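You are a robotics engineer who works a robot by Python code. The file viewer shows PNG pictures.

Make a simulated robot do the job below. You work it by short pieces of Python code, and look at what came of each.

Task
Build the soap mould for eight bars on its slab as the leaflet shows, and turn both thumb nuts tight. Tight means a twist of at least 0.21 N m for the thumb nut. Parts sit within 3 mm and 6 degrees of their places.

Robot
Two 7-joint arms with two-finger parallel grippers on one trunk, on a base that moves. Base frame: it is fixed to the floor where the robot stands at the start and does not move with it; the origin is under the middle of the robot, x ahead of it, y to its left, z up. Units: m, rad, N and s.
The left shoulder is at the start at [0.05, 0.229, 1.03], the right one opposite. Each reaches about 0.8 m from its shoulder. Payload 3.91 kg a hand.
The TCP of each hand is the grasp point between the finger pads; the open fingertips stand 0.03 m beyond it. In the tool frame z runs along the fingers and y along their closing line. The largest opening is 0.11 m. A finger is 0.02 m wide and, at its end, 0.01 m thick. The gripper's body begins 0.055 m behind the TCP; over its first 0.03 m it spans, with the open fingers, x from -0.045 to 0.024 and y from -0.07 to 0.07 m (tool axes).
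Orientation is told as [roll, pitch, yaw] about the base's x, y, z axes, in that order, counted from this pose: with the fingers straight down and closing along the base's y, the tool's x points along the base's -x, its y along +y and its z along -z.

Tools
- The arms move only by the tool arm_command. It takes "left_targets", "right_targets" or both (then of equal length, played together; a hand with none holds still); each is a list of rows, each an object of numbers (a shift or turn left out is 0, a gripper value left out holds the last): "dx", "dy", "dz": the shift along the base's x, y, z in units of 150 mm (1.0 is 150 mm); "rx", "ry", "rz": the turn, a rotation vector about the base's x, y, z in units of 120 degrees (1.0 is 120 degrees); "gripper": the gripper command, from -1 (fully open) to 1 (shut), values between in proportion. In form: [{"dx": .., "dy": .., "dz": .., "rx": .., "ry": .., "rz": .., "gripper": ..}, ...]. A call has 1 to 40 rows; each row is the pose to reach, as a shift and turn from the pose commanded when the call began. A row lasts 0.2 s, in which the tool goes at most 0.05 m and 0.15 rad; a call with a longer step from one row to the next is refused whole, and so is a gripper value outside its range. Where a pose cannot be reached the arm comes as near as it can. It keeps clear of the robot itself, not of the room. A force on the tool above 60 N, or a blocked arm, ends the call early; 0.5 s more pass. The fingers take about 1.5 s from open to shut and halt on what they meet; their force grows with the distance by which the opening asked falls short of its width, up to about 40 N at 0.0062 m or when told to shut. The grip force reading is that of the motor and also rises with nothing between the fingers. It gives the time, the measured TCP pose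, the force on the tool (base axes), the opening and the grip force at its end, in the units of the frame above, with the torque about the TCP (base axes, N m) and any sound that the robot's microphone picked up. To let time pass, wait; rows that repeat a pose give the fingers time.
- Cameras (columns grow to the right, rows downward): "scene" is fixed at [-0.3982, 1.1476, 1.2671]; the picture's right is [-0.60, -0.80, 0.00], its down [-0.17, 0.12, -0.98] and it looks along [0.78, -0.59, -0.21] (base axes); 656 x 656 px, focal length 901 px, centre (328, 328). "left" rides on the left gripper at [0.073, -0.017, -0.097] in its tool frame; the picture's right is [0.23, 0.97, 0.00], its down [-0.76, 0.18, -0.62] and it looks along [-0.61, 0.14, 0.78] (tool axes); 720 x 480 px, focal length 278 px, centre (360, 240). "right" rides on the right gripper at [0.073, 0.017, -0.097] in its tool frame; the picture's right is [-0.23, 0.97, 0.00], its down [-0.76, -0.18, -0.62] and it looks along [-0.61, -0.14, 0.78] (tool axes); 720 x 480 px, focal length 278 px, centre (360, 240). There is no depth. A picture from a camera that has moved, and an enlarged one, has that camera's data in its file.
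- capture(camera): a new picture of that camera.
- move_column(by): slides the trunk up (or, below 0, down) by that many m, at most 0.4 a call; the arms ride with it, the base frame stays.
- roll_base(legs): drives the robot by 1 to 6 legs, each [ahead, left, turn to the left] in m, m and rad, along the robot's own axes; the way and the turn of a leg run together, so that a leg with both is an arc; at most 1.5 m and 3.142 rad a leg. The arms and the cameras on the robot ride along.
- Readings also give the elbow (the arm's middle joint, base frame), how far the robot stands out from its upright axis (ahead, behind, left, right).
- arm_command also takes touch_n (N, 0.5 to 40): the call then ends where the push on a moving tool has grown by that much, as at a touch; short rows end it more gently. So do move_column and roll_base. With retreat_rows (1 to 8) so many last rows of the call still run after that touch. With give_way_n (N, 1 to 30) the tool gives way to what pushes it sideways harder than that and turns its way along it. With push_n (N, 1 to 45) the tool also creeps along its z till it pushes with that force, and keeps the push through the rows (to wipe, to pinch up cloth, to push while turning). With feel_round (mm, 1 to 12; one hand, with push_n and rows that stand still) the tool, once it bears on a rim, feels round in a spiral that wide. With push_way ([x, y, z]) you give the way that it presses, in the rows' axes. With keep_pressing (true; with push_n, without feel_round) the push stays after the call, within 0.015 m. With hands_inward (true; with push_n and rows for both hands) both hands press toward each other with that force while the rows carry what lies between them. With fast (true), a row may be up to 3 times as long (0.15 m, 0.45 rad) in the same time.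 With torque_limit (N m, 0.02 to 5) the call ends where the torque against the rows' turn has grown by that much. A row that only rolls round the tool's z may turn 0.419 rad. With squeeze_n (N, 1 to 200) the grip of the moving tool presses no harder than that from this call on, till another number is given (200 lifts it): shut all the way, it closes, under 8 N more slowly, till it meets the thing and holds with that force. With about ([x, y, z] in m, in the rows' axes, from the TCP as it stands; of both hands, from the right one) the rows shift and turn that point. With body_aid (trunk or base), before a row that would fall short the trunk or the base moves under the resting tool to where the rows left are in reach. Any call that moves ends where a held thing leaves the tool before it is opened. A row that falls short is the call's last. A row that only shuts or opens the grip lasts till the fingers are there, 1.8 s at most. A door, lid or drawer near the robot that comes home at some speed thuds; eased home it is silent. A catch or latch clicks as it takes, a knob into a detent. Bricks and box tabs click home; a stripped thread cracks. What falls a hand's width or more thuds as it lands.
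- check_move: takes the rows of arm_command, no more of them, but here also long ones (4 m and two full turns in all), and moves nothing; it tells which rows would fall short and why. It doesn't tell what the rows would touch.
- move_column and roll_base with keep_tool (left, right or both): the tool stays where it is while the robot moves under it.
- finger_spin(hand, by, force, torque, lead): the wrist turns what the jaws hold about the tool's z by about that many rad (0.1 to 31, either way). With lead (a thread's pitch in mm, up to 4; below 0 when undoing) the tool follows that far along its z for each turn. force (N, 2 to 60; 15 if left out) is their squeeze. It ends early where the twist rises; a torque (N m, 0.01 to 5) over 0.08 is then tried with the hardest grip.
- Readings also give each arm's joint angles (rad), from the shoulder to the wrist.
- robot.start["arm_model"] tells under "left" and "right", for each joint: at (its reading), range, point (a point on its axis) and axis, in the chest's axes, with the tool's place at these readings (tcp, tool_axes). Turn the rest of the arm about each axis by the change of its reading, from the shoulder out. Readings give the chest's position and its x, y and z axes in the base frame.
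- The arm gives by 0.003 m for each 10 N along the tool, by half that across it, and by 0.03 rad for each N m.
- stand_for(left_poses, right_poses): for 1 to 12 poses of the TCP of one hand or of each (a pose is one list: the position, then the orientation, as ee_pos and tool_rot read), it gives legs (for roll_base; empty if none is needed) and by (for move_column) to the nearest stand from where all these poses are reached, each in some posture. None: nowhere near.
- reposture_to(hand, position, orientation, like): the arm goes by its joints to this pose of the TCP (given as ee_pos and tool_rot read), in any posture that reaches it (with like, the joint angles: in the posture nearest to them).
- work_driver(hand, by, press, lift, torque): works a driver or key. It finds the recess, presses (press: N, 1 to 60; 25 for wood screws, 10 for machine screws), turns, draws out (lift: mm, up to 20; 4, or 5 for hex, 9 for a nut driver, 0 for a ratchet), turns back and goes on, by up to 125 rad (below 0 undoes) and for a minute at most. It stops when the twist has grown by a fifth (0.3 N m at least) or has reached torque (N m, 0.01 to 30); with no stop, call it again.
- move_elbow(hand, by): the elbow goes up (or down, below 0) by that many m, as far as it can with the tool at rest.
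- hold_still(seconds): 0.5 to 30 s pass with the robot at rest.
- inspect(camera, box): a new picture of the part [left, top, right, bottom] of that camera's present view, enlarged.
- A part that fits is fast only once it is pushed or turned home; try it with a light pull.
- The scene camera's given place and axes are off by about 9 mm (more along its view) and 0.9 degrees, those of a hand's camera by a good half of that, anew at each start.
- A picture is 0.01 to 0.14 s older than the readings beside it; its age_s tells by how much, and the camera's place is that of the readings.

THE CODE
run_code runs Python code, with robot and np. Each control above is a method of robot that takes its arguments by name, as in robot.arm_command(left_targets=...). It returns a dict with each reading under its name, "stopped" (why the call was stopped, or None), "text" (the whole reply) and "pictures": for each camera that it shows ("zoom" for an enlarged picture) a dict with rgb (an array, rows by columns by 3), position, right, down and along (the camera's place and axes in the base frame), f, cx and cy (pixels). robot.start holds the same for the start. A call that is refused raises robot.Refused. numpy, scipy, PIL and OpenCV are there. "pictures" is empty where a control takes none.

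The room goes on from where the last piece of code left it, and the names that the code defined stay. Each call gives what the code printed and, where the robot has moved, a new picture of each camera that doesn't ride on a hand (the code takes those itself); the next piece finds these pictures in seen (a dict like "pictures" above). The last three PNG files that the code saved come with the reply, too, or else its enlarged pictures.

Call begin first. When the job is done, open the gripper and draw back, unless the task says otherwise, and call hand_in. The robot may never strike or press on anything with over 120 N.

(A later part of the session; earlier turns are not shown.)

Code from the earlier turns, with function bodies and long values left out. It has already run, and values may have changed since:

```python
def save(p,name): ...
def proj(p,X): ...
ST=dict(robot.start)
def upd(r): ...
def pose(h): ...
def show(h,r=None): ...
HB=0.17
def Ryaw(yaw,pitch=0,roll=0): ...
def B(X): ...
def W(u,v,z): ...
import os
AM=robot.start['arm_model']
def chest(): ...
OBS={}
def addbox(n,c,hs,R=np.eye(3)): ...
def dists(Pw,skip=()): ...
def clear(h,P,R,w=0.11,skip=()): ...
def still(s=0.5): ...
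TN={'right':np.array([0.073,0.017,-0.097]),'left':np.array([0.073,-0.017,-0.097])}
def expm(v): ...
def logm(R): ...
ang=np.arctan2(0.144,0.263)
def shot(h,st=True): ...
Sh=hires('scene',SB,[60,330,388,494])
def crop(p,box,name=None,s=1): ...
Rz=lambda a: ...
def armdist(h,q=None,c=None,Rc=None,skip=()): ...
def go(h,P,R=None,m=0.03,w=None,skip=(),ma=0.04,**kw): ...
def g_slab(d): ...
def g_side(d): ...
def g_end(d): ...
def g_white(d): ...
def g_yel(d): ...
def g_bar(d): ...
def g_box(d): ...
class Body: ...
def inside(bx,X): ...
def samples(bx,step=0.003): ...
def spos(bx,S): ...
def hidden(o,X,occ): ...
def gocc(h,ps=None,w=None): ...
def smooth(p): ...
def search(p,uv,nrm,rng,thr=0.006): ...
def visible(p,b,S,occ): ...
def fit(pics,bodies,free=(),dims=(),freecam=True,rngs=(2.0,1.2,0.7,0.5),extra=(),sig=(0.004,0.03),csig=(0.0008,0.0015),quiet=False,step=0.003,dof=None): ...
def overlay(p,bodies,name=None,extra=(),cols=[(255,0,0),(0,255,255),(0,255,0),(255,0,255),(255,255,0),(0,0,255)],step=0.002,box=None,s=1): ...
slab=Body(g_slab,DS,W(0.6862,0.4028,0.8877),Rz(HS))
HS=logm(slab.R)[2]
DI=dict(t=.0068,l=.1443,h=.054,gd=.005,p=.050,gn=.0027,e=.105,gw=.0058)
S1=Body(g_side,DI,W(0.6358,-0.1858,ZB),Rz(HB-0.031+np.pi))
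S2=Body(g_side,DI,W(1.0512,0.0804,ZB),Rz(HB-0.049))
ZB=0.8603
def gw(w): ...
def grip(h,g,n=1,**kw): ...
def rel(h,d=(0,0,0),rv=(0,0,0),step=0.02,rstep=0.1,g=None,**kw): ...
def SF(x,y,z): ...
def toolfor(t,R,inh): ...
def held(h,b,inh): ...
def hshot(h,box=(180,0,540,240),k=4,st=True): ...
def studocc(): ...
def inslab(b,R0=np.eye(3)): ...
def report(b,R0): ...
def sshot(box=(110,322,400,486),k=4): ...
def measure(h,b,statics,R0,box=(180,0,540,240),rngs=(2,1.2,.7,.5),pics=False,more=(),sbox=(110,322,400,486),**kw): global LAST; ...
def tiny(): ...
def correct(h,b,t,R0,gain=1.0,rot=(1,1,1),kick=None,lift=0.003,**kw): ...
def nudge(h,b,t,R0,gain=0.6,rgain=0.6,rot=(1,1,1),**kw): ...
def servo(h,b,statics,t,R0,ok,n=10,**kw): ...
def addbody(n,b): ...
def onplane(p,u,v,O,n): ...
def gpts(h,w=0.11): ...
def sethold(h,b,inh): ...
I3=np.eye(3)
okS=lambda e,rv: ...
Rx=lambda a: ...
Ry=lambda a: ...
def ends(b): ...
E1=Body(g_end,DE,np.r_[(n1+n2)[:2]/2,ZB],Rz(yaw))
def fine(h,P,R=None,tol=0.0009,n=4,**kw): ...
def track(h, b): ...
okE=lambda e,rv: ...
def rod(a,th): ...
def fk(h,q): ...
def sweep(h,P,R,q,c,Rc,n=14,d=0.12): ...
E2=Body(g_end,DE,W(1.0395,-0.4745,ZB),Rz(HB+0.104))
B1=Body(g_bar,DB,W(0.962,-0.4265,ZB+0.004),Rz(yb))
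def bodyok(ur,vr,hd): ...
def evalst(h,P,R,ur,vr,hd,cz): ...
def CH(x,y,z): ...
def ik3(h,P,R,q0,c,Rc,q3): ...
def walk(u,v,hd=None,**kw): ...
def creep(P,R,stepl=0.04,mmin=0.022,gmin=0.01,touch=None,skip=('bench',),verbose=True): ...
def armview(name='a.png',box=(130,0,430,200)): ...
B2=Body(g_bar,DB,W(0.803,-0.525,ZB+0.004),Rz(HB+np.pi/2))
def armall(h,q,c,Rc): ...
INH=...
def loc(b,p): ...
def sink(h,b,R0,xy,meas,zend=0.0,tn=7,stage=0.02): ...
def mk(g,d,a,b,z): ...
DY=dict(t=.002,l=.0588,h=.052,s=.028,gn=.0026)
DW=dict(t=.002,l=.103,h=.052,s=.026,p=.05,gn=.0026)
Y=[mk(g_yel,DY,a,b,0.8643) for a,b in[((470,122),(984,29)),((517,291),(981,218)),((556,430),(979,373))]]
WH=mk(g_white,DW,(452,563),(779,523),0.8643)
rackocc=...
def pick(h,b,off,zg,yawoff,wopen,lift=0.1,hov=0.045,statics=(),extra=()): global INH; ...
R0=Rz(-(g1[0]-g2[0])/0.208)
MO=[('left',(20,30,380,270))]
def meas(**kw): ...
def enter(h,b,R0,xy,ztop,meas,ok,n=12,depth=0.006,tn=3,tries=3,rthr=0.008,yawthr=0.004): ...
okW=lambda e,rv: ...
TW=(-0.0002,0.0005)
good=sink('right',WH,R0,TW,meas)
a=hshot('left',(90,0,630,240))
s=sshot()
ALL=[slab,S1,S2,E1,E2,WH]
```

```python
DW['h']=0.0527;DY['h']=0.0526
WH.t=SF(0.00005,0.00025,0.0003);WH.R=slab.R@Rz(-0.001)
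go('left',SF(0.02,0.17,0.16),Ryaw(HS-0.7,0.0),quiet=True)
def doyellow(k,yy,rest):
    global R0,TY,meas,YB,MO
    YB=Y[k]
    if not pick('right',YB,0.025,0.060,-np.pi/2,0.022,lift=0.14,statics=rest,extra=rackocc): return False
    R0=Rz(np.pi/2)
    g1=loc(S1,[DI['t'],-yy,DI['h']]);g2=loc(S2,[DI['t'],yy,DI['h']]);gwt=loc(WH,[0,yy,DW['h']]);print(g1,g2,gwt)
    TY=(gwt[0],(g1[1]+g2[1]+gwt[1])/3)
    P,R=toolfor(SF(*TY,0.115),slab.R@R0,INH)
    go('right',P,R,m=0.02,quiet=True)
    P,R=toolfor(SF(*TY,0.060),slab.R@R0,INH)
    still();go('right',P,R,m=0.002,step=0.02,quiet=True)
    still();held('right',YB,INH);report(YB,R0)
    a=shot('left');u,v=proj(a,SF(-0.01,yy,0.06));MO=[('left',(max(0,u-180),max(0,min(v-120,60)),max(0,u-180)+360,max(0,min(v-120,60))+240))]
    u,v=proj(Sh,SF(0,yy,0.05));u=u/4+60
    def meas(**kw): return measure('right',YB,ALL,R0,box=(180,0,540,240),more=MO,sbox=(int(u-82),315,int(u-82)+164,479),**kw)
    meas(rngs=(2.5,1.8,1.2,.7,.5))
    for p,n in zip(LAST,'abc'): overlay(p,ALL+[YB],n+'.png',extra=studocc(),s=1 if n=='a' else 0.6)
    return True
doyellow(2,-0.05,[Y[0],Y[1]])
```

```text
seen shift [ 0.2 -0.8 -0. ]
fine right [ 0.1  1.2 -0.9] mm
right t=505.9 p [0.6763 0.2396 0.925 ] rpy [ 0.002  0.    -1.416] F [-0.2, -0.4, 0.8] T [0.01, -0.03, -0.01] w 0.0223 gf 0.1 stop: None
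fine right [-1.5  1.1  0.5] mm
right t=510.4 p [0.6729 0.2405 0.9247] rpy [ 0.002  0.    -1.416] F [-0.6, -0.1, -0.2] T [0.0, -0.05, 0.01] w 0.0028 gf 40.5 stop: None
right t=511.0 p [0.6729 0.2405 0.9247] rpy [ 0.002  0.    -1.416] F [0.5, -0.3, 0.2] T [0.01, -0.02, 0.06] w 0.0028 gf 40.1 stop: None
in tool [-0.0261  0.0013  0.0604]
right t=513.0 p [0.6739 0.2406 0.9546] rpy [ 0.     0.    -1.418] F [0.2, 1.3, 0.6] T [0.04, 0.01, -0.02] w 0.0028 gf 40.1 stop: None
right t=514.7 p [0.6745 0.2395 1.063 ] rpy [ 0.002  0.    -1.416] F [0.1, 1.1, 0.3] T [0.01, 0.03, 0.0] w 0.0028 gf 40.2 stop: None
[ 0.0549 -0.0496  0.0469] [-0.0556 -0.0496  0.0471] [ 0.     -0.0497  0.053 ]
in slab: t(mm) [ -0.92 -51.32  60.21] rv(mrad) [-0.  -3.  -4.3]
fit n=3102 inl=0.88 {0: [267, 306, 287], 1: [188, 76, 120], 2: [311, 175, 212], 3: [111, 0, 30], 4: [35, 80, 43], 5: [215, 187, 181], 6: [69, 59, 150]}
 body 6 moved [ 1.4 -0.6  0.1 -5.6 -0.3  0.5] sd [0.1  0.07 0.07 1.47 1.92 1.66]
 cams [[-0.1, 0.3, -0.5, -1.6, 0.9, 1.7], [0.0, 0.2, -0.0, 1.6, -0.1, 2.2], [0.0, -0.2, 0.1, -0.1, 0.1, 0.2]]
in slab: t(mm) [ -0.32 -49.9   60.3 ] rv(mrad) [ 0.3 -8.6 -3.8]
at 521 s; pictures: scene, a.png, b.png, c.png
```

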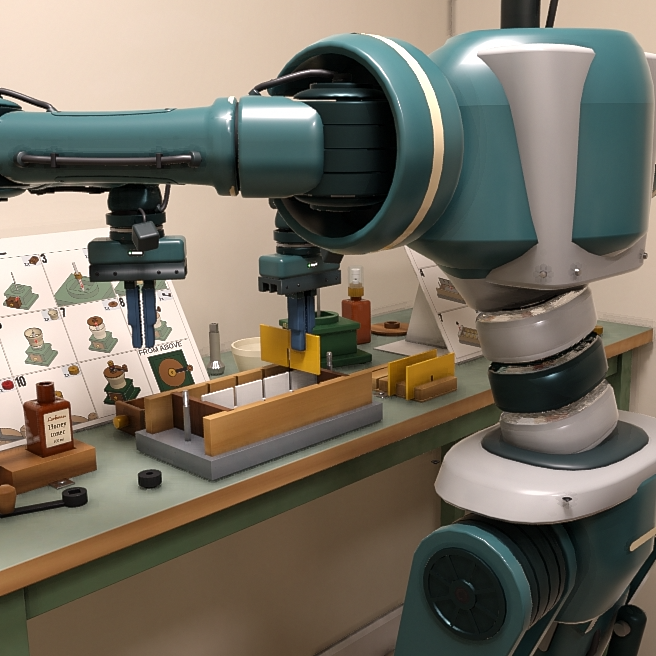

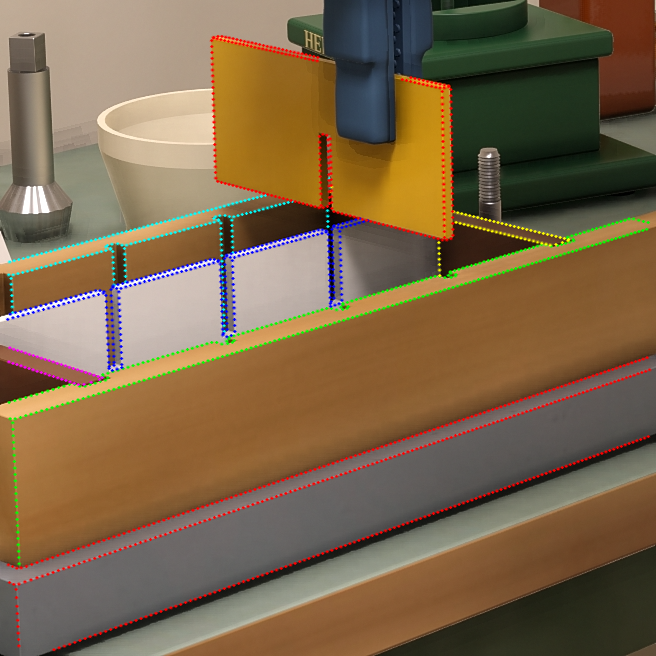

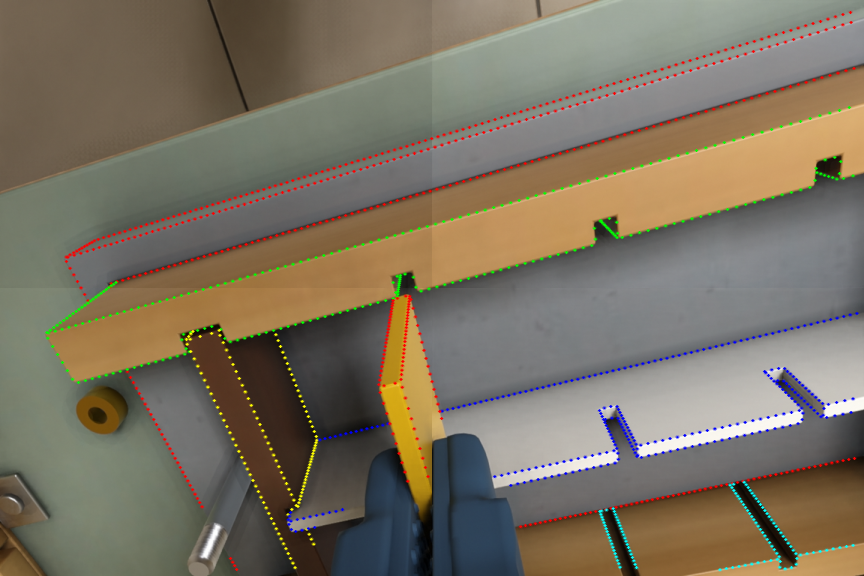

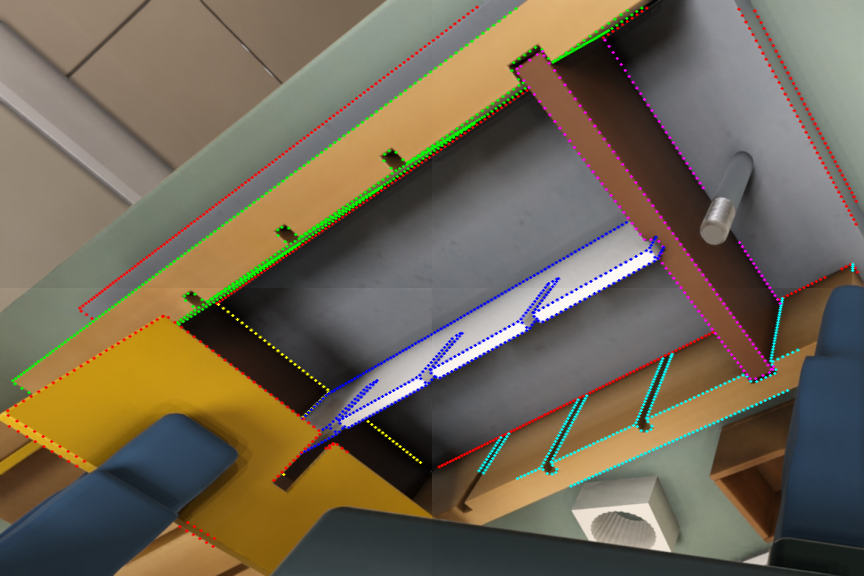

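```python
okY=lambda e,rv: abs(e[1])+abs(rv[2])*0.058<0.00058 and abs(e[0])<0.0006
okY1=lambda e,rv: abs(e[1])<0.0006 and abs(e[0])<0.0007
def seatyellow():
    if not enter('right',YB,R0,TY,0.053,meas,okY1,depth=0.004,yawthr=0.005): return False
    if not enter('right',YB,R0,TY,0.047,meas,okY,depth=0.006,yawthr=0.005): return False
    t,rv=inslab(YB,R0);YB.ref=pose('right')
    r=rel('right',slab.R@np.array([(TY[0]-t[0])*.5,(TY[1]-t[1])*.5,0.0295-t[2]]),step=0.002,touch_n=5);still();track('right',YB);meas(quiet=True,rngs=(2,1.2,.7,.5))
    if not enter('right',YB,R0,TY,0.027,meas,lambda e,rv:abs(e[0])<0.0006 and abs(e[1])<0.0008,depth=0.006,tn=4,yawthr=0.02,rthr=0.02): return False
    return sink('right',YB,R0,TY,meas,zend=0.0005)
good=seatyellow();print(good)
overlay(LAST[0],ALL+[YB],'a.png',extra=studocc());
```

```text
in slab: t(mm) [  0.46 -50.71  54.15] rv(mrad) [ 6.4 -1.  -3.6]
in slab: t(mm) [  0.44 -50.64  54.21] rv(mrad) [ 6.6 -1.4 -3.3]
in slab: t(mm) [ -0.29 -49.88  55.18] rv(mrad) [ 6.8 -1.6 -3.1]
right t=525.8 p [0.5906 0.4594 0.9988] rpy [0.005 0.003 0.148] F [0.7, 0.1, -0.7] T [0.03, -0.04, -0.05] w 0.0028 gf 39.8 stop: None
in slab: t(mm) [  0.18 -49.79  50.41] rv(mrad) [ 7.1 -1.2 -3.2]
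in slab: t(mm) [  0.2  -49.8   49.28] rv(mrad) [ 7.4 -1.  -3.1]
right t=529.9 p [0.5913 0.4614 0.9876] rpy [0.003 0.004 0.152] F [0.2, -1.3, 0.3] T [-0.07, 0.02, 0.03] w 0.0028 gf 40.3 stop: None
in slab: t(mm) [  0.27 -49.15  40.13] rv(mrad) [ 2.5 -0.  -1.2]
right t=532.4 p [0.5902 0.4608 0.9766] rpy [0.003 0.004 0.15 ] F [-0.2, -0.4, 0.1] T [0.0, 0.01, 0.02] w 0.0028 gf 40.1 stop: None
in slab: t(mm) [  0.29 -49.46  28.79] rv(mrad) [ 5.   0.2 -2.5]
right t=535.4 p [0.5897 0.4594 0.9697] rpy [0.005 0.004 0.15 ] F [-0.6, 0.6, -0.7] T [-0.01, 0.01, -0.03] w 0.0028 gf 39.5 stop: None
in slab: t(mm) [  0.08 -49.52  22.13] rv(mrad) [ 5.4  0.5 -2.6]
right t=539.8 p [0.5892 0.4605 0.9492] rpy [0.003 0.    0.15 ] F [-0.5, 0.4, 0.1] T [0.0, -0.08, -0.03] w 0.0028 gf 40.1 stop: stopped in row 14 (right hand): the force on the tool changed by as much as was asked; the commanded pose now lies on the row's line, as far along as the tool got
in slab: t(mm) [ -0.44 -49.63   0.49] rv(mrad) [-3.8 -0.2 -4.7]
True
at 541 s; pictures: scene, a.png
```

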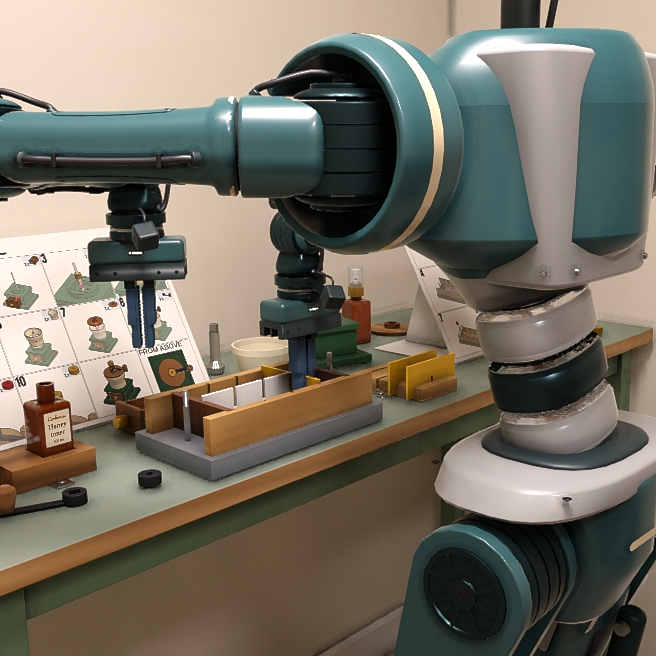

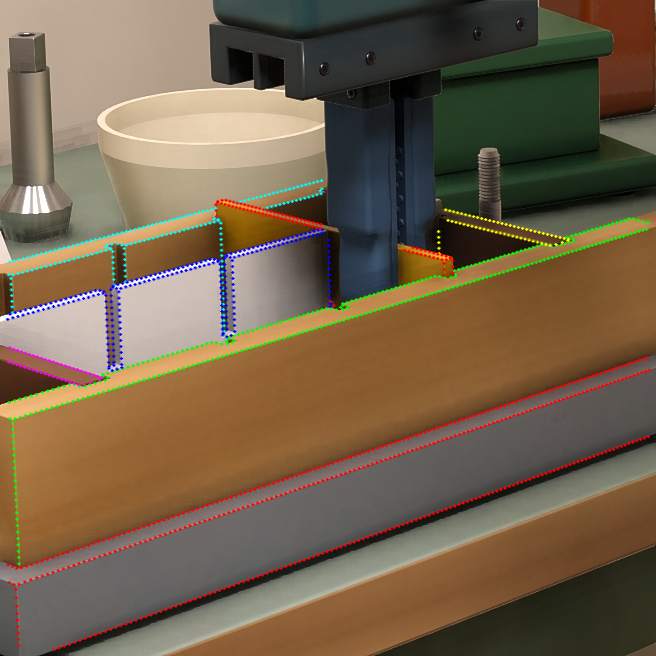

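```python
def letgo(name):
    global ALL
    grip('right',gw(0.018),n=2);rel('right',[0,0,0.10],step=0.015,quiet=True);sethold('right',None,None)
    ALL=ALL+[YB];a=hshot('right',(180,0,720,240));l=hshot(*MO[0],st=False);s=sshot()
    fit([s,a,l],ALL,free=list(range(1,len(ALL))),extra=studocc(),rngs=(1.2,.7,.5),quiet=True,dof=[.0006,.0006,.0003,.004,.004,.005])
    for b in ALL[1:]: print(np.round(inslab(b)[0]*1000,1),end=' ')
    print();addbody(name,YB)
letgo('Y2')
if doyellow(1,0.0,[Y[0]]):
    good=seatyellow();print(good)
overlay(LAST[0],ALL+[YB],'a.png',extra=studocc());os.remove('b.png');os.remove('c.png')
```

```text
right t=541.6 p [0.5888 0.4599 0.9486] rpy [0.001 0.002 0.15 ] F [-0.4, 0.0, 0.3] T [-0.01, 0.01, -0.02] w 0.0176 gf 0.0 stop: None
[62.1  0.2 -7.6] [-62.2   0.5  -7.6] [ -0.3 105.3   0.2] [  -0. -105.   -0.] [0.4 0.3 0.3] [ -0.4 -49.6   0.4] 
seen shift [-0.2 -0.4 -0. ]
fine right [-0.4 -0.2  0.4] mm
right t=553.6 p [0.6397 0.2362 0.9245] rpy [ 0.    -0.001 -1.413] F [-0.7, -0.6, -0.1] T [-0.01, 0.0, 0.02] w 0.022 gf 0.1 stop: None
fine right [-0.6  0.3  1.7] mm
right t=557.6 p [0.6383 0.2346 0.9261] rpy [ 0.    -0.001 -1.413] F [0.2, 0.0, 0.6] T [0.02, 0.03, 0.0] w 0.0028 gf 39.5 stop: None
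right t=558.2 p [0.6383 0.2346 0.9261] rpy [ 0.002 -0.001 -1.413] F [0.9, 1.4, -0.6] T [0.03, -0.02, -0.02] w 0.0028 gf 39.5 stop: None
in tool [-0.0249 -0.0001  0.0619]
right t=560.1 p [0.6384 0.2349 0.9549] rpy [-0.003 -0.005 -1.413] F [-0.1, 0.6, -0.5] T [-0.01, 0.0, 0.01] w 0.0028 gf 39.8 stop: None
right t=561.8 p [0.6385 0.2338 1.0657] rpy [-0.003 -0.005 -1.413] F [0.0, 0.1, 0.2] T [0.02, -0.01, -0.01] w 0.0028 gf 39.9 stop: None
[0.055  0.0003 0.047 ] [-0.0556  0.0005  0.0471] [0.0003 0.0004 0.053 ]
in slab: t(mm) [ 1.58 -0.95 59.97] rv(mrad) [1.  0.  3.7]
fit n=3276 inl=0.92 {0: [236, 321, 266], 1: [176, 78, 130], 2: [284, 163, 196], 3: [111, 103, 61], 4: [12, 87, 59], 5: [158, 200, 175], 6: [37, 80, 43], 7: [89, 59, 152]}
 body 7 moved [ 0.1 -0.6  1.2 -6.5  1.1  1.1] sd [0.08 0.06 0.07 1.35 1.78 1.45]
 cams [[0.1, 0.0, -0.4, -2.2, 0.0, 1.0], [-0.4, 0.6, -0.5, 0.2, -0.2, 1.3], [-0.0, -0.2, 0.1, -0.1, 0.0, 0.3]]
in slab: t(mm) [ 2.15 -0.86 61.12] rv(mrad) [-0.1 -6.5  4.8]
in slab: t(mm) [-0.01  0.01 55.12] rv(mrad) [ 0.6 -5.9  4.5]
right t=571.3 p [0.5822 0.509  0.9994] rpy [0.002 0.002 0.157] F [-0.3, 1.4, -0.3] T [0.0, -0.02, 0.02] w 0.0028 gf 39.4 stop: None
in slab: t(mm) [-0.06 -0.05 49.96] rv(mrad) [ 0.5 -5.6  4.4]
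in slab: t(mm) [ 0.59  0.71 47.82] rv(mrad) [ 0.6 -4.7  4.1]
right t=575.1 p [0.5831 0.5109 0.9909] rpy [0.001 0.    0.157] F [-0.1, -1.0, -0.6] T [-0.01, -0.01, 0.0] w 0.0028 gf 39.8 stop: None
in slab: t(mm) [-0.52  0.63 41.56] rv(mrad) [ 1.2 -5.2  3.6]
right t=577.9 p [0.5844 0.5092 0.9774] rpy [0.002 0.002 0.157] F [-1.0, -0.9, 0.6] T [-0.02, 0.02, 0.0] w 0.0028 gf 39.8 stop: None
in slab: t(mm) [ 1.07  0.26 28.73] rv(mrad) [ 2.6 -5.9  3.5]
in slab: t(mm) [ 0.51  0.76 29.76] rv(mrad) [ 1.6 -6.9  2.4]
right t=582.3 p [0.5831 0.5092 0.9681] rpy [0.002 0.    0.157] F [-0.1, -0.4, 0.0] T [0.01, -0.02, -0.03] w 0.0028 gf 40.0 stop: None
in slab: t(mm) [ 0.83  0.37 19.69] rv(mrad) [ 3.  -7.5  3.5]
right t=586.8 p [0.584  0.5089 0.9503] rpy [0.002 0.    0.157] F [-0.7, 0.4, -0.1] T [0.0, -0.02, 0.0] w 0.0028 gf 40.3 stop: stopped in row 13 (right hand): the force on the tool changed by as much as was asked; the commanded pose now lies on the row's line, as far along as the tool got
in slab: t(mm) [-0.21 -0.72  0.61] rv(mrad) [-6.9 -4.1  2.5]
True
at 588 s; pictures: scene, a.png
```

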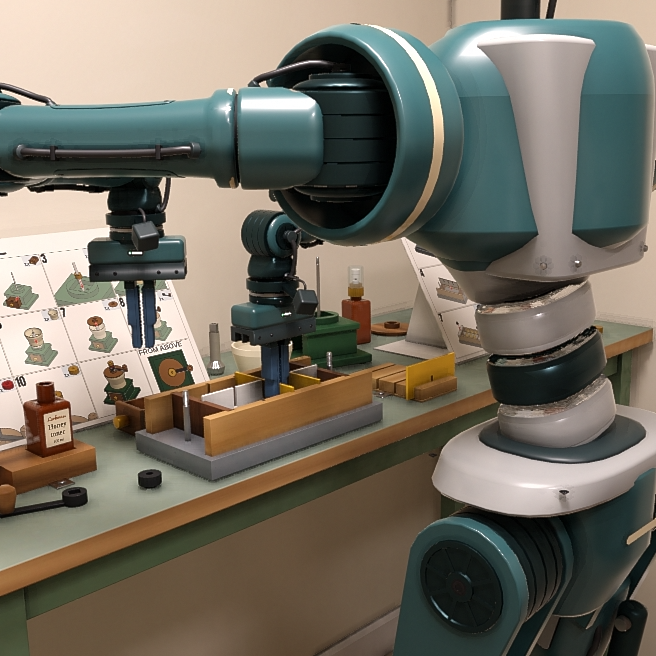

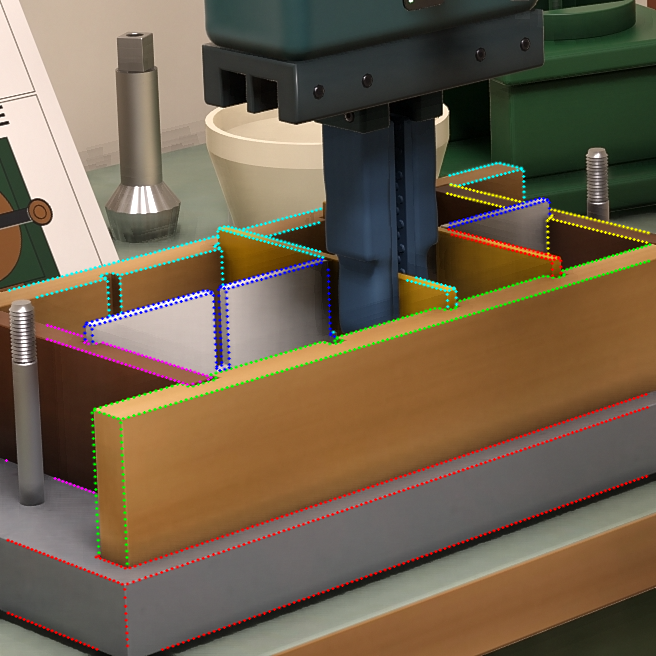

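```python
letgo('Y1');print(ST['chest position'])
go('left',SF(0.02,0.22,0.16),Ryaw(HS-0.7,0.0),quiet=True)
if doyellow(0,0.05,[]):
    good=seatyellow();print(good)
overlay(LAST[0],ALL+[YB],'a.png',extra=studocc());os.remove('b.png');os.remove('c.png')
```

```text
right t=588.6 p [0.5848 0.5078 0.9487] rpy [0.002 0.    0.157] F [0.8, 0.3, 0.3] T [0.02, -0.02, 0.02] w 0.018 gf 0.2 stop: None
[62.1  0.3 -7.6] [-62.2   0.1  -7.6] [ -0.2 105.2   0.2] [  -0.1 -104.9    0. ] [0.6 0.3 0.4] [ -0.2 -49.6   0.4] [-0.2 -0.8  0.4] 
[0.1956, 0.4423, 1.2634]
seen shift [-0.9 -0.8 -0. ]
fine right [ 1.1  0.3 -0.3] mm
right t=601.6 p [0.6022 0.2279 0.9274] rpy [ 0.     0.003 -1.41 ] F [-0.3, 0.8, -0.3] T [0.02, 0.03, -0.01] w 0.0216 gf 0.0 stop: None
fine right [ 0.7  0.5 -0.4] mm
right t=605.5 p [0.603  0.2292 0.9239] rpy [ 0.001  0.004 -1.42 ] F [0.2, -1.0, -0.1] T [0.01, 0.0, 0.03] w 0.0028 gf 39.3 stop: None
right t=606.1 p [0.603  0.2292 0.9239] rpy [-0.002  0.004 -1.419] F [1.7, -0.3, 0.5] T [-0.01, -0.02, 0.08] w 0.0028 gf 39.9 stop: None
in tool [-0.0258 -0.0007  0.0595]
right t=608.0 p [0.602  0.2287 0.9545] rpy [ 0.     0.003 -1.419] F [-0.5, 1.0, -0.7] T [0.01, -0.01, 0.04] w 0.0028 gf 39.5 stop: None
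right t=609.8 p [0.6032 0.229  1.0625] rpy [ 0.     0.003 -1.419] F [0.1, -0.1, -0.4] T [0.01, -0.01, 0.04] w 0.0028 gf 39.5 stop: None
[0.0552 0.0504 0.047 ] [-0.0557  0.0502  0.0471] [0.0004 0.0504 0.053 ]
in slab: t(mm) [ 1.68 47.74 58.51] rv(mrad) [-2.  -0.   2.7]
fit n=3175 inl=0.92 {0: [253, 300, 264], 1: [162, 34, 159], 2: [270, 164, 157], 3: [115, 117, 78], 4: [14, 32, 28], 5: [91, 162, 143], 6: [20, 79, 68], 7: [32, 79, 43], 8: [95, 59, 157]}
 body 8 moved [ 1.4  0.1  0.7 -5.4  3.   0.3] sd [0.08 0.06 0.07 1.32 1.69 1.33]
 cams [[-0.2, -1.1, -0.2, -1.4, -0.9, 0.8], [0.6, -0.2, -0.6, 0.9, -1.2, 0.7], [0.0, -0.1, 0.1, -0.0, 0.0, 0.2]]
in slab: t(mm) [ 1.55 49.18 59.2 ] rv(mrad) [-5.  -5.5  3.1]
in slab: t(mm) [-0.84 50.65 55.01] rv(mrad) [-4.2 -5.4  3. ]
in slab: t(mm) [-0.14 49.92 53.92] rv(mrad) [-4.6 -5.   2.9]
right t=619.8 p [0.5744 0.5583 0.9968] rpy [-0.002  0.     0.156] F [0.3, -0.8, -0.8] T [-0.01, 0.04, 0.05] w 0.0028 gf 40.3 stop: None
in slab: t(mm) [ 0.21 51.12 49.72] rv(mrad) [-4.3 -4.8  3.5]
in slab: t(mm) [-0.54 50.39 48.6 ] rv(mrad) [-4.  -4.5  3.2]
in slab: t(mm) [ 0.22 51.15 49.61] rv(mrad) [-4.4 -4.8  3.4]
in slab: t(mm) [ 0.24 49.62 49.43] rv(mrad) [-3.9 -4.8  3. ]
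in slab: t(mm) [ 0.88 50.44 48.29] rv(mrad) [-4.2 -4.4  3.5]
right t=626.7 p [0.5759 0.559  0.988 ] rpy [-0.004  0.     0.156] F [-0.4, 1.1, 0.1] T [-0.03, 0.0, -0.01] w 0.0028 gf 40.3 stop: None
in slab: t(mm) [ 0.96 50.19 41.47] rv(mrad) [-3.4 -5.7  3.6]
right t=629.3 p [0.5763 0.5598 0.976 ] rpy [-0.002  0.     0.156] F [0.3, -0.6, -0.1] T [-0.02, -0.02, 0.02] w 0.0028 gf 40.0 stop: None
in slab: t(mm) [ 0.82 50.67 29.62] rv(mrad) [-3.  -5.4  3.4]
right t=632.6 p [0.576  0.5589 0.967 ] rpy [-0.004  0.     0.156] F [-0.2, -0.5, -1.0] T [0.01, 0.01, 0.0] w 0.0028 gf 40.1 stop: None
in slab: t(mm) [ 0.53 50.7  19.8 ] rv(mrad) [-2.  -6.2  3.8]
right t=636.9 p [0.5752 0.558  0.9483] rpy [-0.002  0.     0.156] F [1.2, 0.2, 0.4] T [-0.01, 0.07, 0.02] w 0.0028 gf 40.0 stop: stopped in row 13 (right hand): the force on the tool changed by as much as was asked; the commanded pose now lies on the row's line, as far along as the tool got
in slab: t(mm) [ 0.33 49.5   0.58] rv(mrad) [-9.1 -5.6  3.7]
True
at 638 s; pictures: scene, a.png
```

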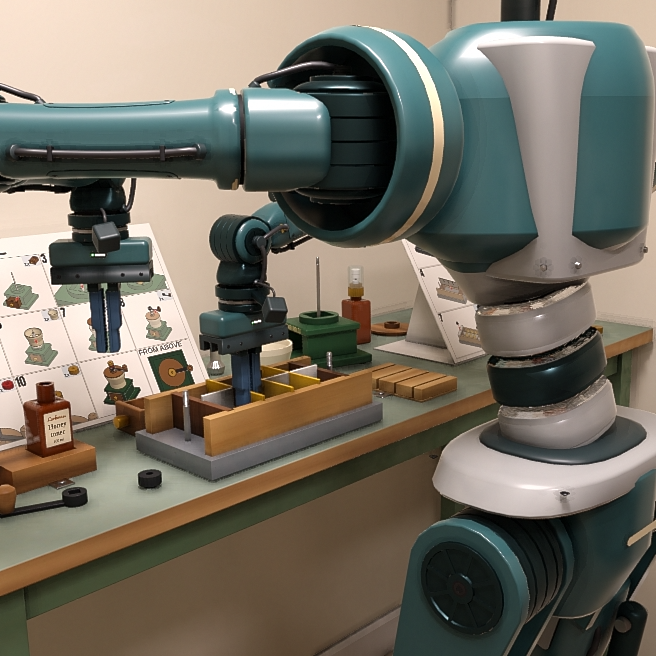

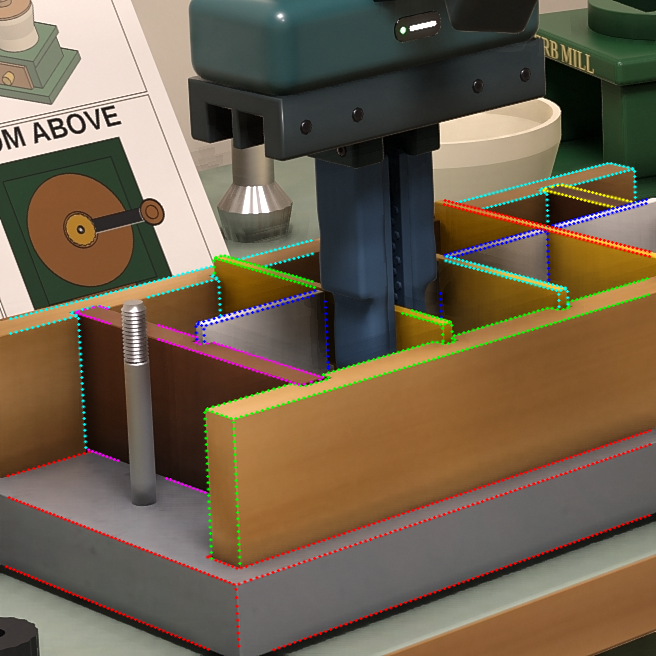

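```python
letgo('Y0')
go('left',W(0.56,0.60,1.14),Ryaw(HB+0.3,0),quiet=True)
go('right',CH(0.46,-0.15,-0.02),Ryaw(HS-1.2),quiet=True)
addbox('soapleaf',[0.779,-0.277,0.994],[0.004,0.214,0.152],Rz(-0.0165)@Ry(ang))
addbox('stand',[0.80,-0.275,0.862],[0.094,0.214,0.002],Rz(-0.0165))
OBS['rack']=(np.array([0.688,0.097,0.872]),np.array([0.075,0.06,0.012]),np.eye(3))
def pose_b2(ut,pit,rol):
    R=expm(B2.R@np.array([0,rol,0]))@Ryaw(logm(B2.R)[2]-np.pi/2,-pit)
    tip=B2.t+B2.R@np.array([0,(B(B2.t)[0]-ut),0]);tip[2]=ZB+0.0015+0.01*np.sin(pit)
    return tip-R[:,2]*0.03,R
for pit in(0.45,0.6):
  for rol in(0,0.08,-0.08):
    P,R=pose_b2(0.752,pit,rol);d=dists(gpts('right',0.033)@R.T+P);print(pit,rol,B(P),{k:round(d[k],4) for k in('rwall','soapleaf','stand','bench','nuts')})
P,R=pose_b2(0.752,0.55,0.08)
for ur,vr in[(0.2,0.0),(0.2,-0.1),(0.28,0.05),(0.28,-0.05),(0.12,-0.1),(0.12,-0.17)]:
    c=W(ur,vr,1.25);Rc=Rz(HS)
    for q3 in(-1.6,-2.0):
        q,ok=ik3('right',P,R,[1.5,.8,-1.8,1.2,-1.4,1.1,-2.5],c,Rc,q3);print(ur,vr,ok,q,armall('right',q,c,Rc)['rwall'])
tiny()
```

```text
right t=638.7 p [0.5752 0.5579 0.9483] rpy [-0.002  0.     0.156] F [0.7, 0.4, 0.2] T [-0.01, -0.03, -0.02] w 0.0178 gf 0.0 stop: None
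[62.2  0.4 -7.7] [-62.2   0.3  -7.6] [  0.5 105.    0.2] [  -0.4 -104.8    0.1] [0.7 0.3 0.4] [ -0.4 -49.6   0.5] [-0.2 -0.5  0.5] [ 0.4 49.3  0.5] 
0.45 0 [ 0.739  -0.5253  0.8932] {'rwall': 0.0076, 'soapleaf': 0.0034, 'stand': 0.0102, 'bench': 0.0008, 'nuts': 0.0619}
0.45 0.08 [ 0.739  -0.5231  0.8931] {'rwall': 0.0133, 'soapleaf': -0.0012, 'stand': 0.0101, 'bench': -0.0013, 'nuts': 0.0569}
0.45 -0.08 [ 0.7389 -0.5274  0.8931] {'rwall': -0.0023, 'soapleaf': 0.0062, 'stand': 0.0099, 'bench': -0.0013, 'nuts': 0.0668}
0.6 0 [ 0.7351 -0.5252  0.8922] {'rwall': 0.0074, 'soapleaf': 0.0035, 'stand': 0.0102, 'bench': 0.0008, 'nuts': 0.0474}
0.6 0.08 [ 0.7351 -0.5233  0.8921] {'rwall': 0.0125, 'soapleaf': -0.0003, 'stand': 0.0104, 'bench': -0.0013, 'nuts': 0.0433}
0.6 -0.08 [ 0.7351 -0.5272  0.8921] {'rwall': -0.0019, 'soapleaf': 0.0059, 'stand': 0.0098, 'bench': -0.0013, 'nuts': 0.0515}
0.2 0.0 True [ 1.1304  1.1646 -1.6     1.2432 -1.8006  0.5679 -2.9474] (0.007, 'elb')
0.2 0.0 True [ 1.3951  1.1393 -2.      1.2432 -1.6793  0.4557 -2.9083] (0.01, 'elb')
0.2 -0.1 True [ 1.1301  1.1127 -1.6     1.5041 -2.1923  0.7004 -2.4638] (-0.086, 'elb')
0.2 -0.1 True [ 1.4145  1.0822 -2.      1.504  -2.1532  0.5873 -2.3347] (-0.082, 'elb')
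0.28 0.05 False [ 1.0406  1.3999 -1.6     1.3915 -1.6884  0.4627 -2.982 ] (0.033, 'elb')
0.28 0.05 False [ 1.3721  1.3861 -2.      1.3915 -1.628   0.4011 -2.982 ] (0.034, 'elb')
0.28 -0.05 True [ 1.039   1.3754 -1.6     1.6961 -2.2247  0.5906 -2.4725] (-0.065, 'elb')
0.28 -0.05 True [ 1.3813  1.3591 -2.      1.6962 -2.2336  0.5328 -2.3887] (-0.064, 'elb')
0.12 -0.1 True [ 1.1944  0.864  -1.6     1.1006 -1.9623  0.6799 -2.7265] (-0.04, 'elb')
0.12 -0.1 True [ 1.4066  0.8315 -2.      1.1012 -1.7893  0.538  -2.6478] (-0.035, 'elb')
0.12 -0.17 True [ 1.1946  0.7991 -1.6     1.2272 -2.1519  0.7708 -2.4716] (-0.096, 'elb')
0.12 -0.17 True [ 1.4206  0.7614 -2.      1.2272 -2.0149  0.6224 -2.3417] (-0.088, 'elb')
at 646 s; pictures: scene, z.png
```

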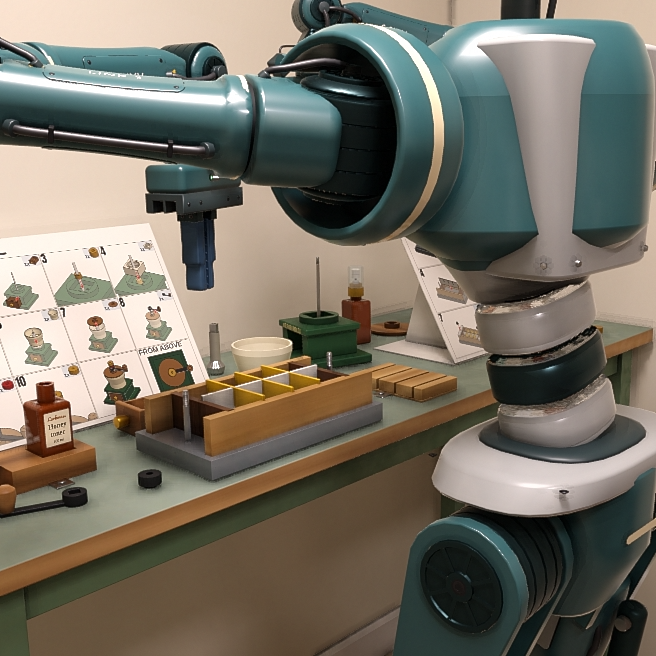

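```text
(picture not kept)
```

```python
P,R=pose_b2(0.748,0.6,0.03);d=dists(gpts('right',0.033)@R.T+P);print(B(P),{k:round(d[k],4) for k in('rwall','soapleaf','stand','bench','nuts')})
rg=np.array(AM['right']['range'])
for br,q0 in(('A',[1.5,.8,-1.8,1.2,-1.4,1.1,-2.5]),('B',[1.0,.5,-1.0,1.2,1.4,-1.0,0.6])):
  out=[]
  for ur,vr in[(0.2,0.0),(0.2,-0.1),(0.28,0.05),(0.28,-0.05),(0.12,-0.1),(0.12,-0.17),(0.36,0.05),(0.36,0.0),(0.45,0.05),(0.45,-0.05)]:
    c=W(ur,vr,1.26);Rc=Rz(HS)
    for q3 in(0.3,0,-0.4,-0.8,-2.2,-2.45):
        q,ok=ik3('right',P,R,q0,c,Rc,q3)
        if ok: out.append((armdist('right',q,c,Rc)[0]+0.0,armall('right',q,c,Rc)['rwall'],round(float(np.minimum(q-rg[:,0],rg[:,1]-q).min()),2),ur,vr,tuple(np.round(q,2))))
  for o in sorted(out,key=lambda o:-min(o[0],0.04)-0.02*min(o[2],0.5))[:6]: print(br,o[:5],np.array(o[5]))
```

```text
[ 0.7311 -0.5245  0.8922] {'rwall': 0.0094, 'soapleaf': 0.0021, 'stand': 0.0103, 'bench': -0.0, 'nuts': 0.0477}
A (0.024, (0.027, 'wr'), 0.62, 0.45, 0.05) [-0.53  1.94 -0.8   1.76  1.68  0.38  0.14]
A (0.024, (0.027, 'wr'), 0.03, 0.36, 0.0) [-1.06  2.3  -0.4   1.76 -1.07 -0.52 -2.97]
A (-0.024, (-0.024, 'elb'), 0.55, 0.36, 0.0) [ 0.    1.63 -0.8   1.76 -2.31  0.24 -2.38]
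A (-0.019, (-0.019, 'elb'), 0.19, 0.36, 0.0) [-0.89  1.38  0.3   1.76 -2.09  0.44 -2.81]
A (-0.024, (-0.024, 'elb'), 0.37, 0.36, 0.0) [ 1.47  1.62 -2.2   1.76 -2.19  0.3  -2.56]
A (-0.02, (-0.02, 'elb'), 0.12, 0.12, -0.1) [ 1.58  0.75 -2.45  1.12 -1.55  0.25 -2.57]
B (0.024, (0.027, 'wr'), 0.82, 0.2, 0.0) [ 0.36  0.5   0.3   1.24  0.57 -1.19 -0.47]
B (0.024, (0.027, 'wr'), 0.96, 0.2, 0.0) [ 0.32  0.72  0.    1.24  0.8  -1.04 -0.27]
B (0.024, (0.027, 'wr'), 1.16, 0.2, 0.0) [ 0.39  0.96 -0.4   1.23  1.04 -0.85 -0.09]
B (0.024, (0.027, 'wr'), 0.67, 0.2, -0.1) [ 0.29  0.27  0.3   1.51  0.33 -1.29 -0.34]
B (0.024, (0.027, 'wr'), 0.92, 0.28, 0.05) [ 0.03  0.76  0.3   1.37  0.91 -1.09 -0.42]
B (0.024, (0.027, 'wr'), 1.12, 0.28, 0.05) [-0.03  1.03  0.    1.37  1.15 -0.84 -0.24]
at 646 s; pictures: none, as the robot has not moved
```

```python
r=upd(robot.move_column(by=float(ST['trunk travel left (down, up)'][1])));still();print(ST['chest position'])
yB=logm(B1.R)[2]
TL=0.14
RGB=expm(B1.R@np.array([0,TL,0]))@Ryaw(yB-np.pi/2);print(B(RGB[:,2]))
go('right',CH(0.46,-0.15,-0.035),Ryaw(yB-np.pi/2),g=gw(0.038))
upd(robot.move_elbow(hand='right',by=0.2));print(ST['right_joint angles'])
walk(0.33,-0.07,0.16)
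walk(0.41,-0.07)
walk(0.452,-0.07)
print(armdist('right'),ST['chest position'])
R=Ryaw(HB-0.1,0.25,-1.4)
P=W(0.85,0.15,1.21)-R@TN['left']
go('left',P,R)
```

```text
[0.197, 0.4415, 1.2823]
[-0.1352 -0.0345 -0.9902]
right t=648.4 p [0.6747 0.3618 1.2462] rpy [ 0.001  0.002 -1.153] F [0.1, 0.3, 0.6] T [0.02, 0.0, -0.02] w 0.0377 gf 0.1 stop: None
   B [0.7262 0.2424 1.2462] arm (0.316, 'elbow', 'soapleaf') q [1.901, 0.632, -1.536, 1.646, -1.285, 1.775, -0.791]
[2.571, 0.323, -2.531, 1.644, -0.599, 1.213, -1.19]
base [ 0.3268 -0.0777  0.141 ] None R [ 0.7812 -0.2426  1.2463] L [0.6172 0.1168 1.1579]
base [ 0.4109 -0.0704  0.142 ] None R [ 0.8653 -0.2364  1.2456] L [0.703  0.1258 1.1576]
base [ 0.4512 -0.071   0.142 ] None R [ 0.9066 -0.2333  1.2454] L [0.7437 0.1268 1.1577]
(0.128, 'elbow', 'rwall') [0.4574, 0.0084, 1.2827]
left t=662.2 p [0.8816 0.2036 1.1604] rpy [-1.4    0.245  0.069] F [0.1, 0.6, -0.1] T [0.02, 0.02, -0.01] w 0.0036 gf 0.1 stop: None
   B [0.9033 0.0515 1.1604] arm (0.099, 'wrist', 'herbleaf') q [1.168, 1.012, -1.307, 1.672, -0.374, 1.045, -2.866]
at 662 s; pictures: scene
```

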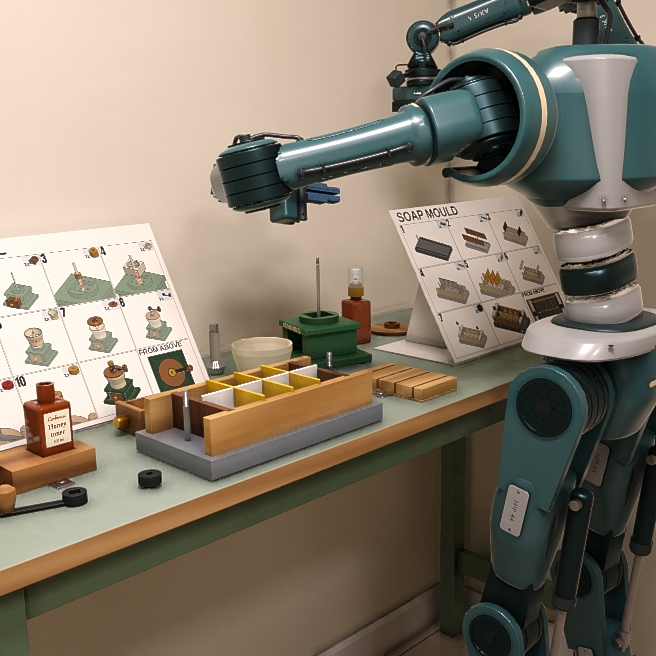

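```python
c,Rc=chest()
def pose_b1(tl,off):
    R=expm(B1.R@np.array([0,tl,0]))@Ryaw(logm(B1.R)[2]-np.pi/2)
    tip=B1.t+B1.R@np.array([0,off,0]);tip[2]=ZB+0.0015+(0.019+0.0105)*np.sin(tl)
    return tip-R[:,2]*0.03,R
for tl,off in[(0.1,0),(0.14,0),(0.2,0),(0.14,-0.03),(0.2,-0.03)]:
    P,R=pose_b1(tl,off)
    for q3 in(-2.52,-2.42):
        q,ok=ik3('right',P,R,[2,.5,-2.4,1.2,-.9,1.1,-1.3],c,Rc,q3);print(tl,off,q3,ok,armall('right',q,c,Rc),clear('right',P,R,0.038,('bench',)))
P,R=pose_b1(0.14,0)
for Pp in[W(0.97,-0.30,1.2),W(0.985,-0.36,1.10),W(0.985,-0.40,1.0),P+W(0.005,0.005,0.05)]:
    q,ok=ik3('right',Pp,R,[2,.5,-2.4,1.2,-.9,1.1,-1.3],c,Rc,-2.42);print(B(Pp),ok,armall('right',q,c,Rc),clear('right',Pp,R,0.038))
```

```text
0.1 0 -2.52 True {'soapleaf': (0.02, 'fore'), 'rwall': (0.06, 'elb'), 'back': (0.085, 'wr')} (0.021, 'ribR')
0.1 0 -2.42 True {'soapleaf': (0.016, 'fore'), 'rwall': (0.051, 'elb'), 'back': (0.085, 'wr')} (0.021, 'ribR')
0.14 0 -2.52 True {'soapleaf': (0.023, 'fore'), 'rwall': (0.067, 'elb'), 'back': (0.076, 'wr')} (0.024, 'ribR')
0.14 0 -2.42 True {'soapleaf': (0.019, 'fore'), 'rwall': (0.058, 'elb'), 'back': (0.076, 'wr')} (0.024, 'ribR')
0.2 0 -2.52 True {'soapleaf': (0.026, 'fore'), 'rwall': (0.078, 'elb'), 'back': (0.064, 'wr')} (0.03, 'ribR')
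0.2 0 -2.42 True {'soapleaf': (0.022, 'fore'), 'rwall': (0.07, 'elb'), 'back': (0.064, 'wr')} (0.03, 'ribR')
0.14 -0.03 -2.52 True {'soapleaf': (0.022, 'fore'), 'rwall': (0.064, 'elb'), 'back': (0.068, 'wr')} (0.047, 'ribR')
0.14 -0.03 -2.42 True {'soapleaf': (0.018, 'fore'), 'rwall': (0.056, 'elb'), 'back': (0.068, 'wr')} (0.047, 'ribR')
0.2 -0.03 -2.52 True {'soapleaf': (0.024, 'fore'), 'rwall': (0.076, 'elb'), 'back': (0.056, 'wr')} (0.049, 'stand')
0.2 -0.03 -2.42 True {'soapleaf': (0.02, 'fore'), 'rwall': (0.069, 'elb'), 'back': (0.056, 'wr')} (0.049, 'stand')
[ 0.97 -0.3   1.2 ] True {'soapleaf': (0.25, 'fore'), 'rwall': (0.105, 'elb'), 'back': (0.074, 'wr')} (0.068, 'back')
[ 0.985 -0.36   1.1  ] True {'soapleaf': (0.172, 'fore'), 'rwall': (0.073, 'elb'), 'back': (0.058, 'wr')} (0.052, 'back')
[ 0.985 -0.4    1.   ] True {'soapleaf': (0.097, 'fore'), 'rwall': (0.06, 'elb'), 'back': (0.058, 'wr')} (0.051, 'back')
[ 0.971  -0.422   0.9456] True {'soapleaf': (0.053, 'fore'), 'rwall': (0.051, 'elb'), 'back': (0.071, 'wr')} (0.047, 'ribR')
at 662 s; pictures: none, as the robot has not moved
```

```python
PG,RG=pose_b1(0.14,-0.01)
ok=creep(W(0.97,-0.30,1.2),RG,verbose=False) and creep(W(0.985,-0.36,1.10),RG,verbose=False) and creep(W(0.985,-0.40,1.0),RG,verbose=False) and creep(PG-RG[:,2]*0.04,RG,stepl=0.03)
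print(ok)
armview(box=(160,0,460,200))
a=hshot('right',(180,0,540,300));t0=B1.t.copy();fit([a],[B1],free=[0],freecam=False,dof=[.003,.003,.0003,.001,.001,.02],rngs=(4,3,2,1,.6));print(B(B1.t),logm(B1.R),B(B1.t-t0))
overlay(a,[B1],'b.png',s=0.6);P,R=pose('right');print('bar in tool',R.T@(B1.t-P))
```

```text
[ 0.98   -0.4141  0.9745] -2.435 {'soapleaf': (0.078, 'fore'), 'rwall': (0.056, 'elb'), 'back': (0.062, 'wr')} (0.056, 'back') None
[ 0.9763 -0.4285  0.9506] -2.402 {'soapleaf': (0.056, 'fore'), 'rwall': (0.052, 'elb'), 'back': (0.067, 'wr')} (0.053, 'ribR') None
[ 0.9751 -0.4333  0.9349] -2.482 {'soapleaf': (0.05, 'fore'), 'rwall': (0.06, 'elb'), 'back': (0.067, 'wr')} (0.051, 'ribR') None
[ 0.9727 -0.4364  0.9354] -2.447 {'soapleaf': (0.048, 'fore'), 'rwall': (0.055, 'elb'), 'back': (0.068, 'wr')} (0.051, 'ribR') None
True
fit n=161 inl=0.71 {0: [161]}
 body 0 moved [-1.1  0.2 -0.4 -0.   0.1  0.5] sd [0.07 0.29 0.25 0.99 0.99 0.78]
[ 0.9609 -0.4282  0.8638] [-0.0001  0.0001  0.4206] [-0.0011 -0.0001 -0.0004]
bar in tool [0.0108 0.0009 0.0721]
at 693 s; pictures: scene, a.png, b.png
```

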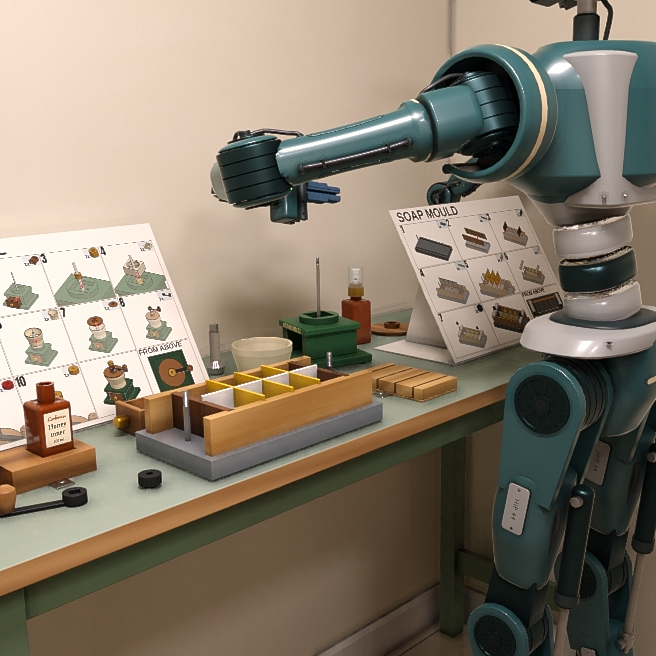

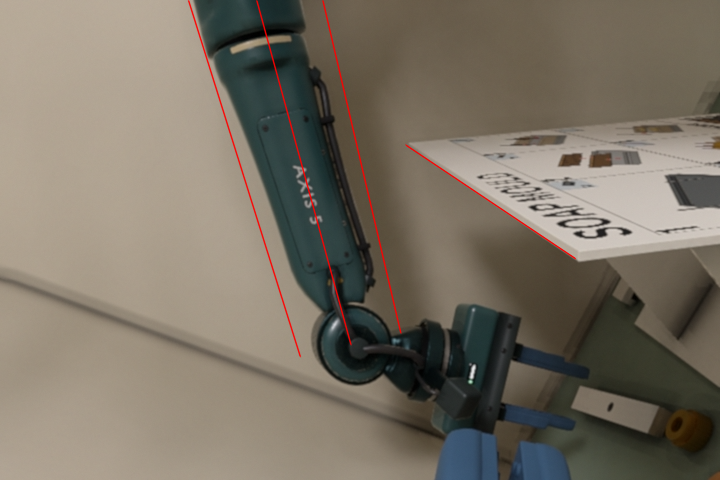

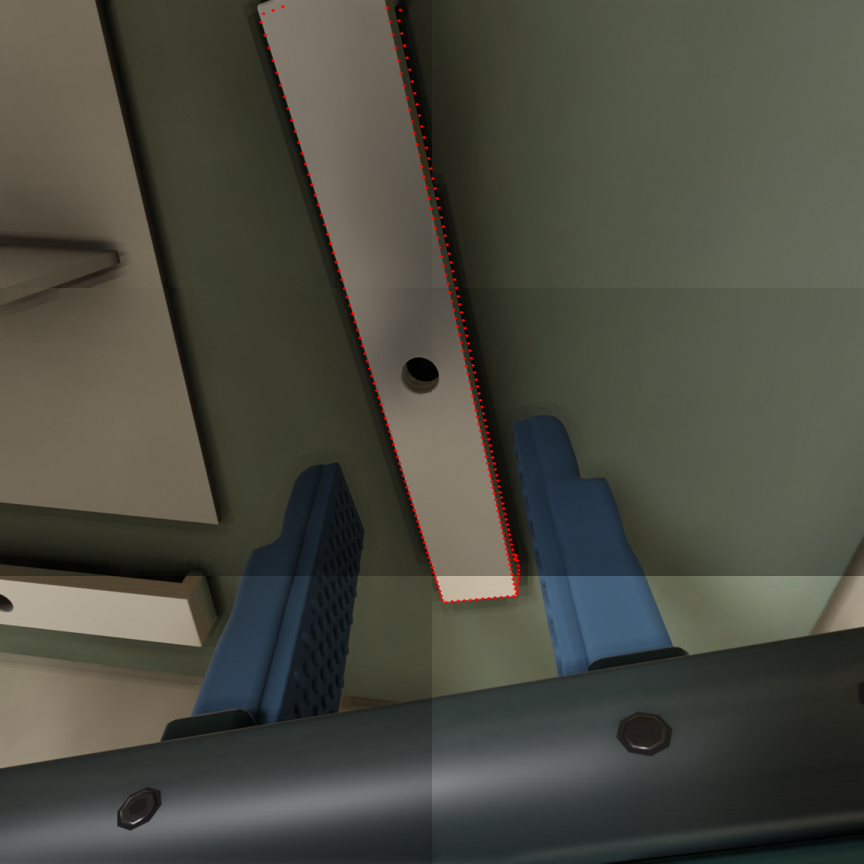

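```python
B1.t[2]=ZB+0.004
PG,RG=pose_b1(0.14,-0.01)
ok=creep(PG,RG,stepl=0.014,mmin=0.011,touch=4)
armview(box=(160,0,460,200));print(ok,B(pose('right')[0]-PG))
if ok:
    grip('right',1,n=2);still();P,R=pose('right');INH=(R.T@(B1.t-P),R.T@B1.R);print(INH[0]);sethold('right',B1,INH)
    creep(P+W(0.004,0,0.035),R,stepl=0.012,mmin=0.011,skip=('bench','stand','gold'))
    show('right')
    a=hshot('right',(180,0,540,300));held('right',B1,INH);overlay(a,[B1],'b.png',s=0.6)
```

```text
[ 0.9708 -0.4367  0.9218] -2.503 {'soapleaf': (0.04, 'fore'), 'rwall': (0.061, 'elb'), 'back': (0.071, 'wr')} (0.04, 'ribR') None
[ 0.969  -0.4371  0.9073] -2.449 {'soapleaf': (0.027, 'fore'), 'rwall': (0.053, 'elb'), 'back': (0.074, 'wr')} (0.033, 'ribR') None
[ 0.9655 -0.4362  0.8961] -2.543 {'soapleaf': (0.023, 'fore'), 'rwall': (0.065, 'elb'), 'back': (0.075, 'wr')} (0.03, 'ribR') None
[ 0.9695 -0.4381  0.8973] -2.522 {'soapleaf': (0.022, 'fore'), 'rwall': (0.063, 'elb'), 'back': (0.072, 'wr')} (0.03, 'ribR') None
True [ 0.0019 -0.0013  0.0012]
right t=703.2 p [ 1.0294 -0.2678  0.8968] rpy [-0.136  0.001 -1.143] F [0.3, 0.0, 0.0] T [-0.02, 0.01, -0.01] w 0.0235 gf 40.1 stop: None
[ 0.0117 -0.0011  0.033 ]
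[ 0.9699 -0.439   0.908 ] -2.522 {'soapleaf': (0.03, 'fore'), 'rwall': (0.061, 'elb'), 'back': (0.071, 'wr')} (0.035, 'ribR') None
[ 0.9732 -0.4379  0.9202] -2.489 {'soapleaf': (0.036, 'fore'), 'rwall': (0.057, 'elb'), 'back': (0.07, 'wr')} (0.04, 'ribR') None
[ 0.9739 -0.4386  0.9318] -2.466 {'soapleaf': (0.042, 'fore'), 'rwall': (0.051, 'elb'), 'back': (0.071, 'wr')} (0.049, 'ribR') None
right t=708.2 p [ 1.0338 -0.2671  0.9313] rpy [-0.136  0.001 -1.143] F [0.4, -0.2, -0.4] T [0.0, -0.04, 0.02] w 0.0235 gf 39.9 stop: None
at 709 s; pictures: scene, a.png, b.png
```

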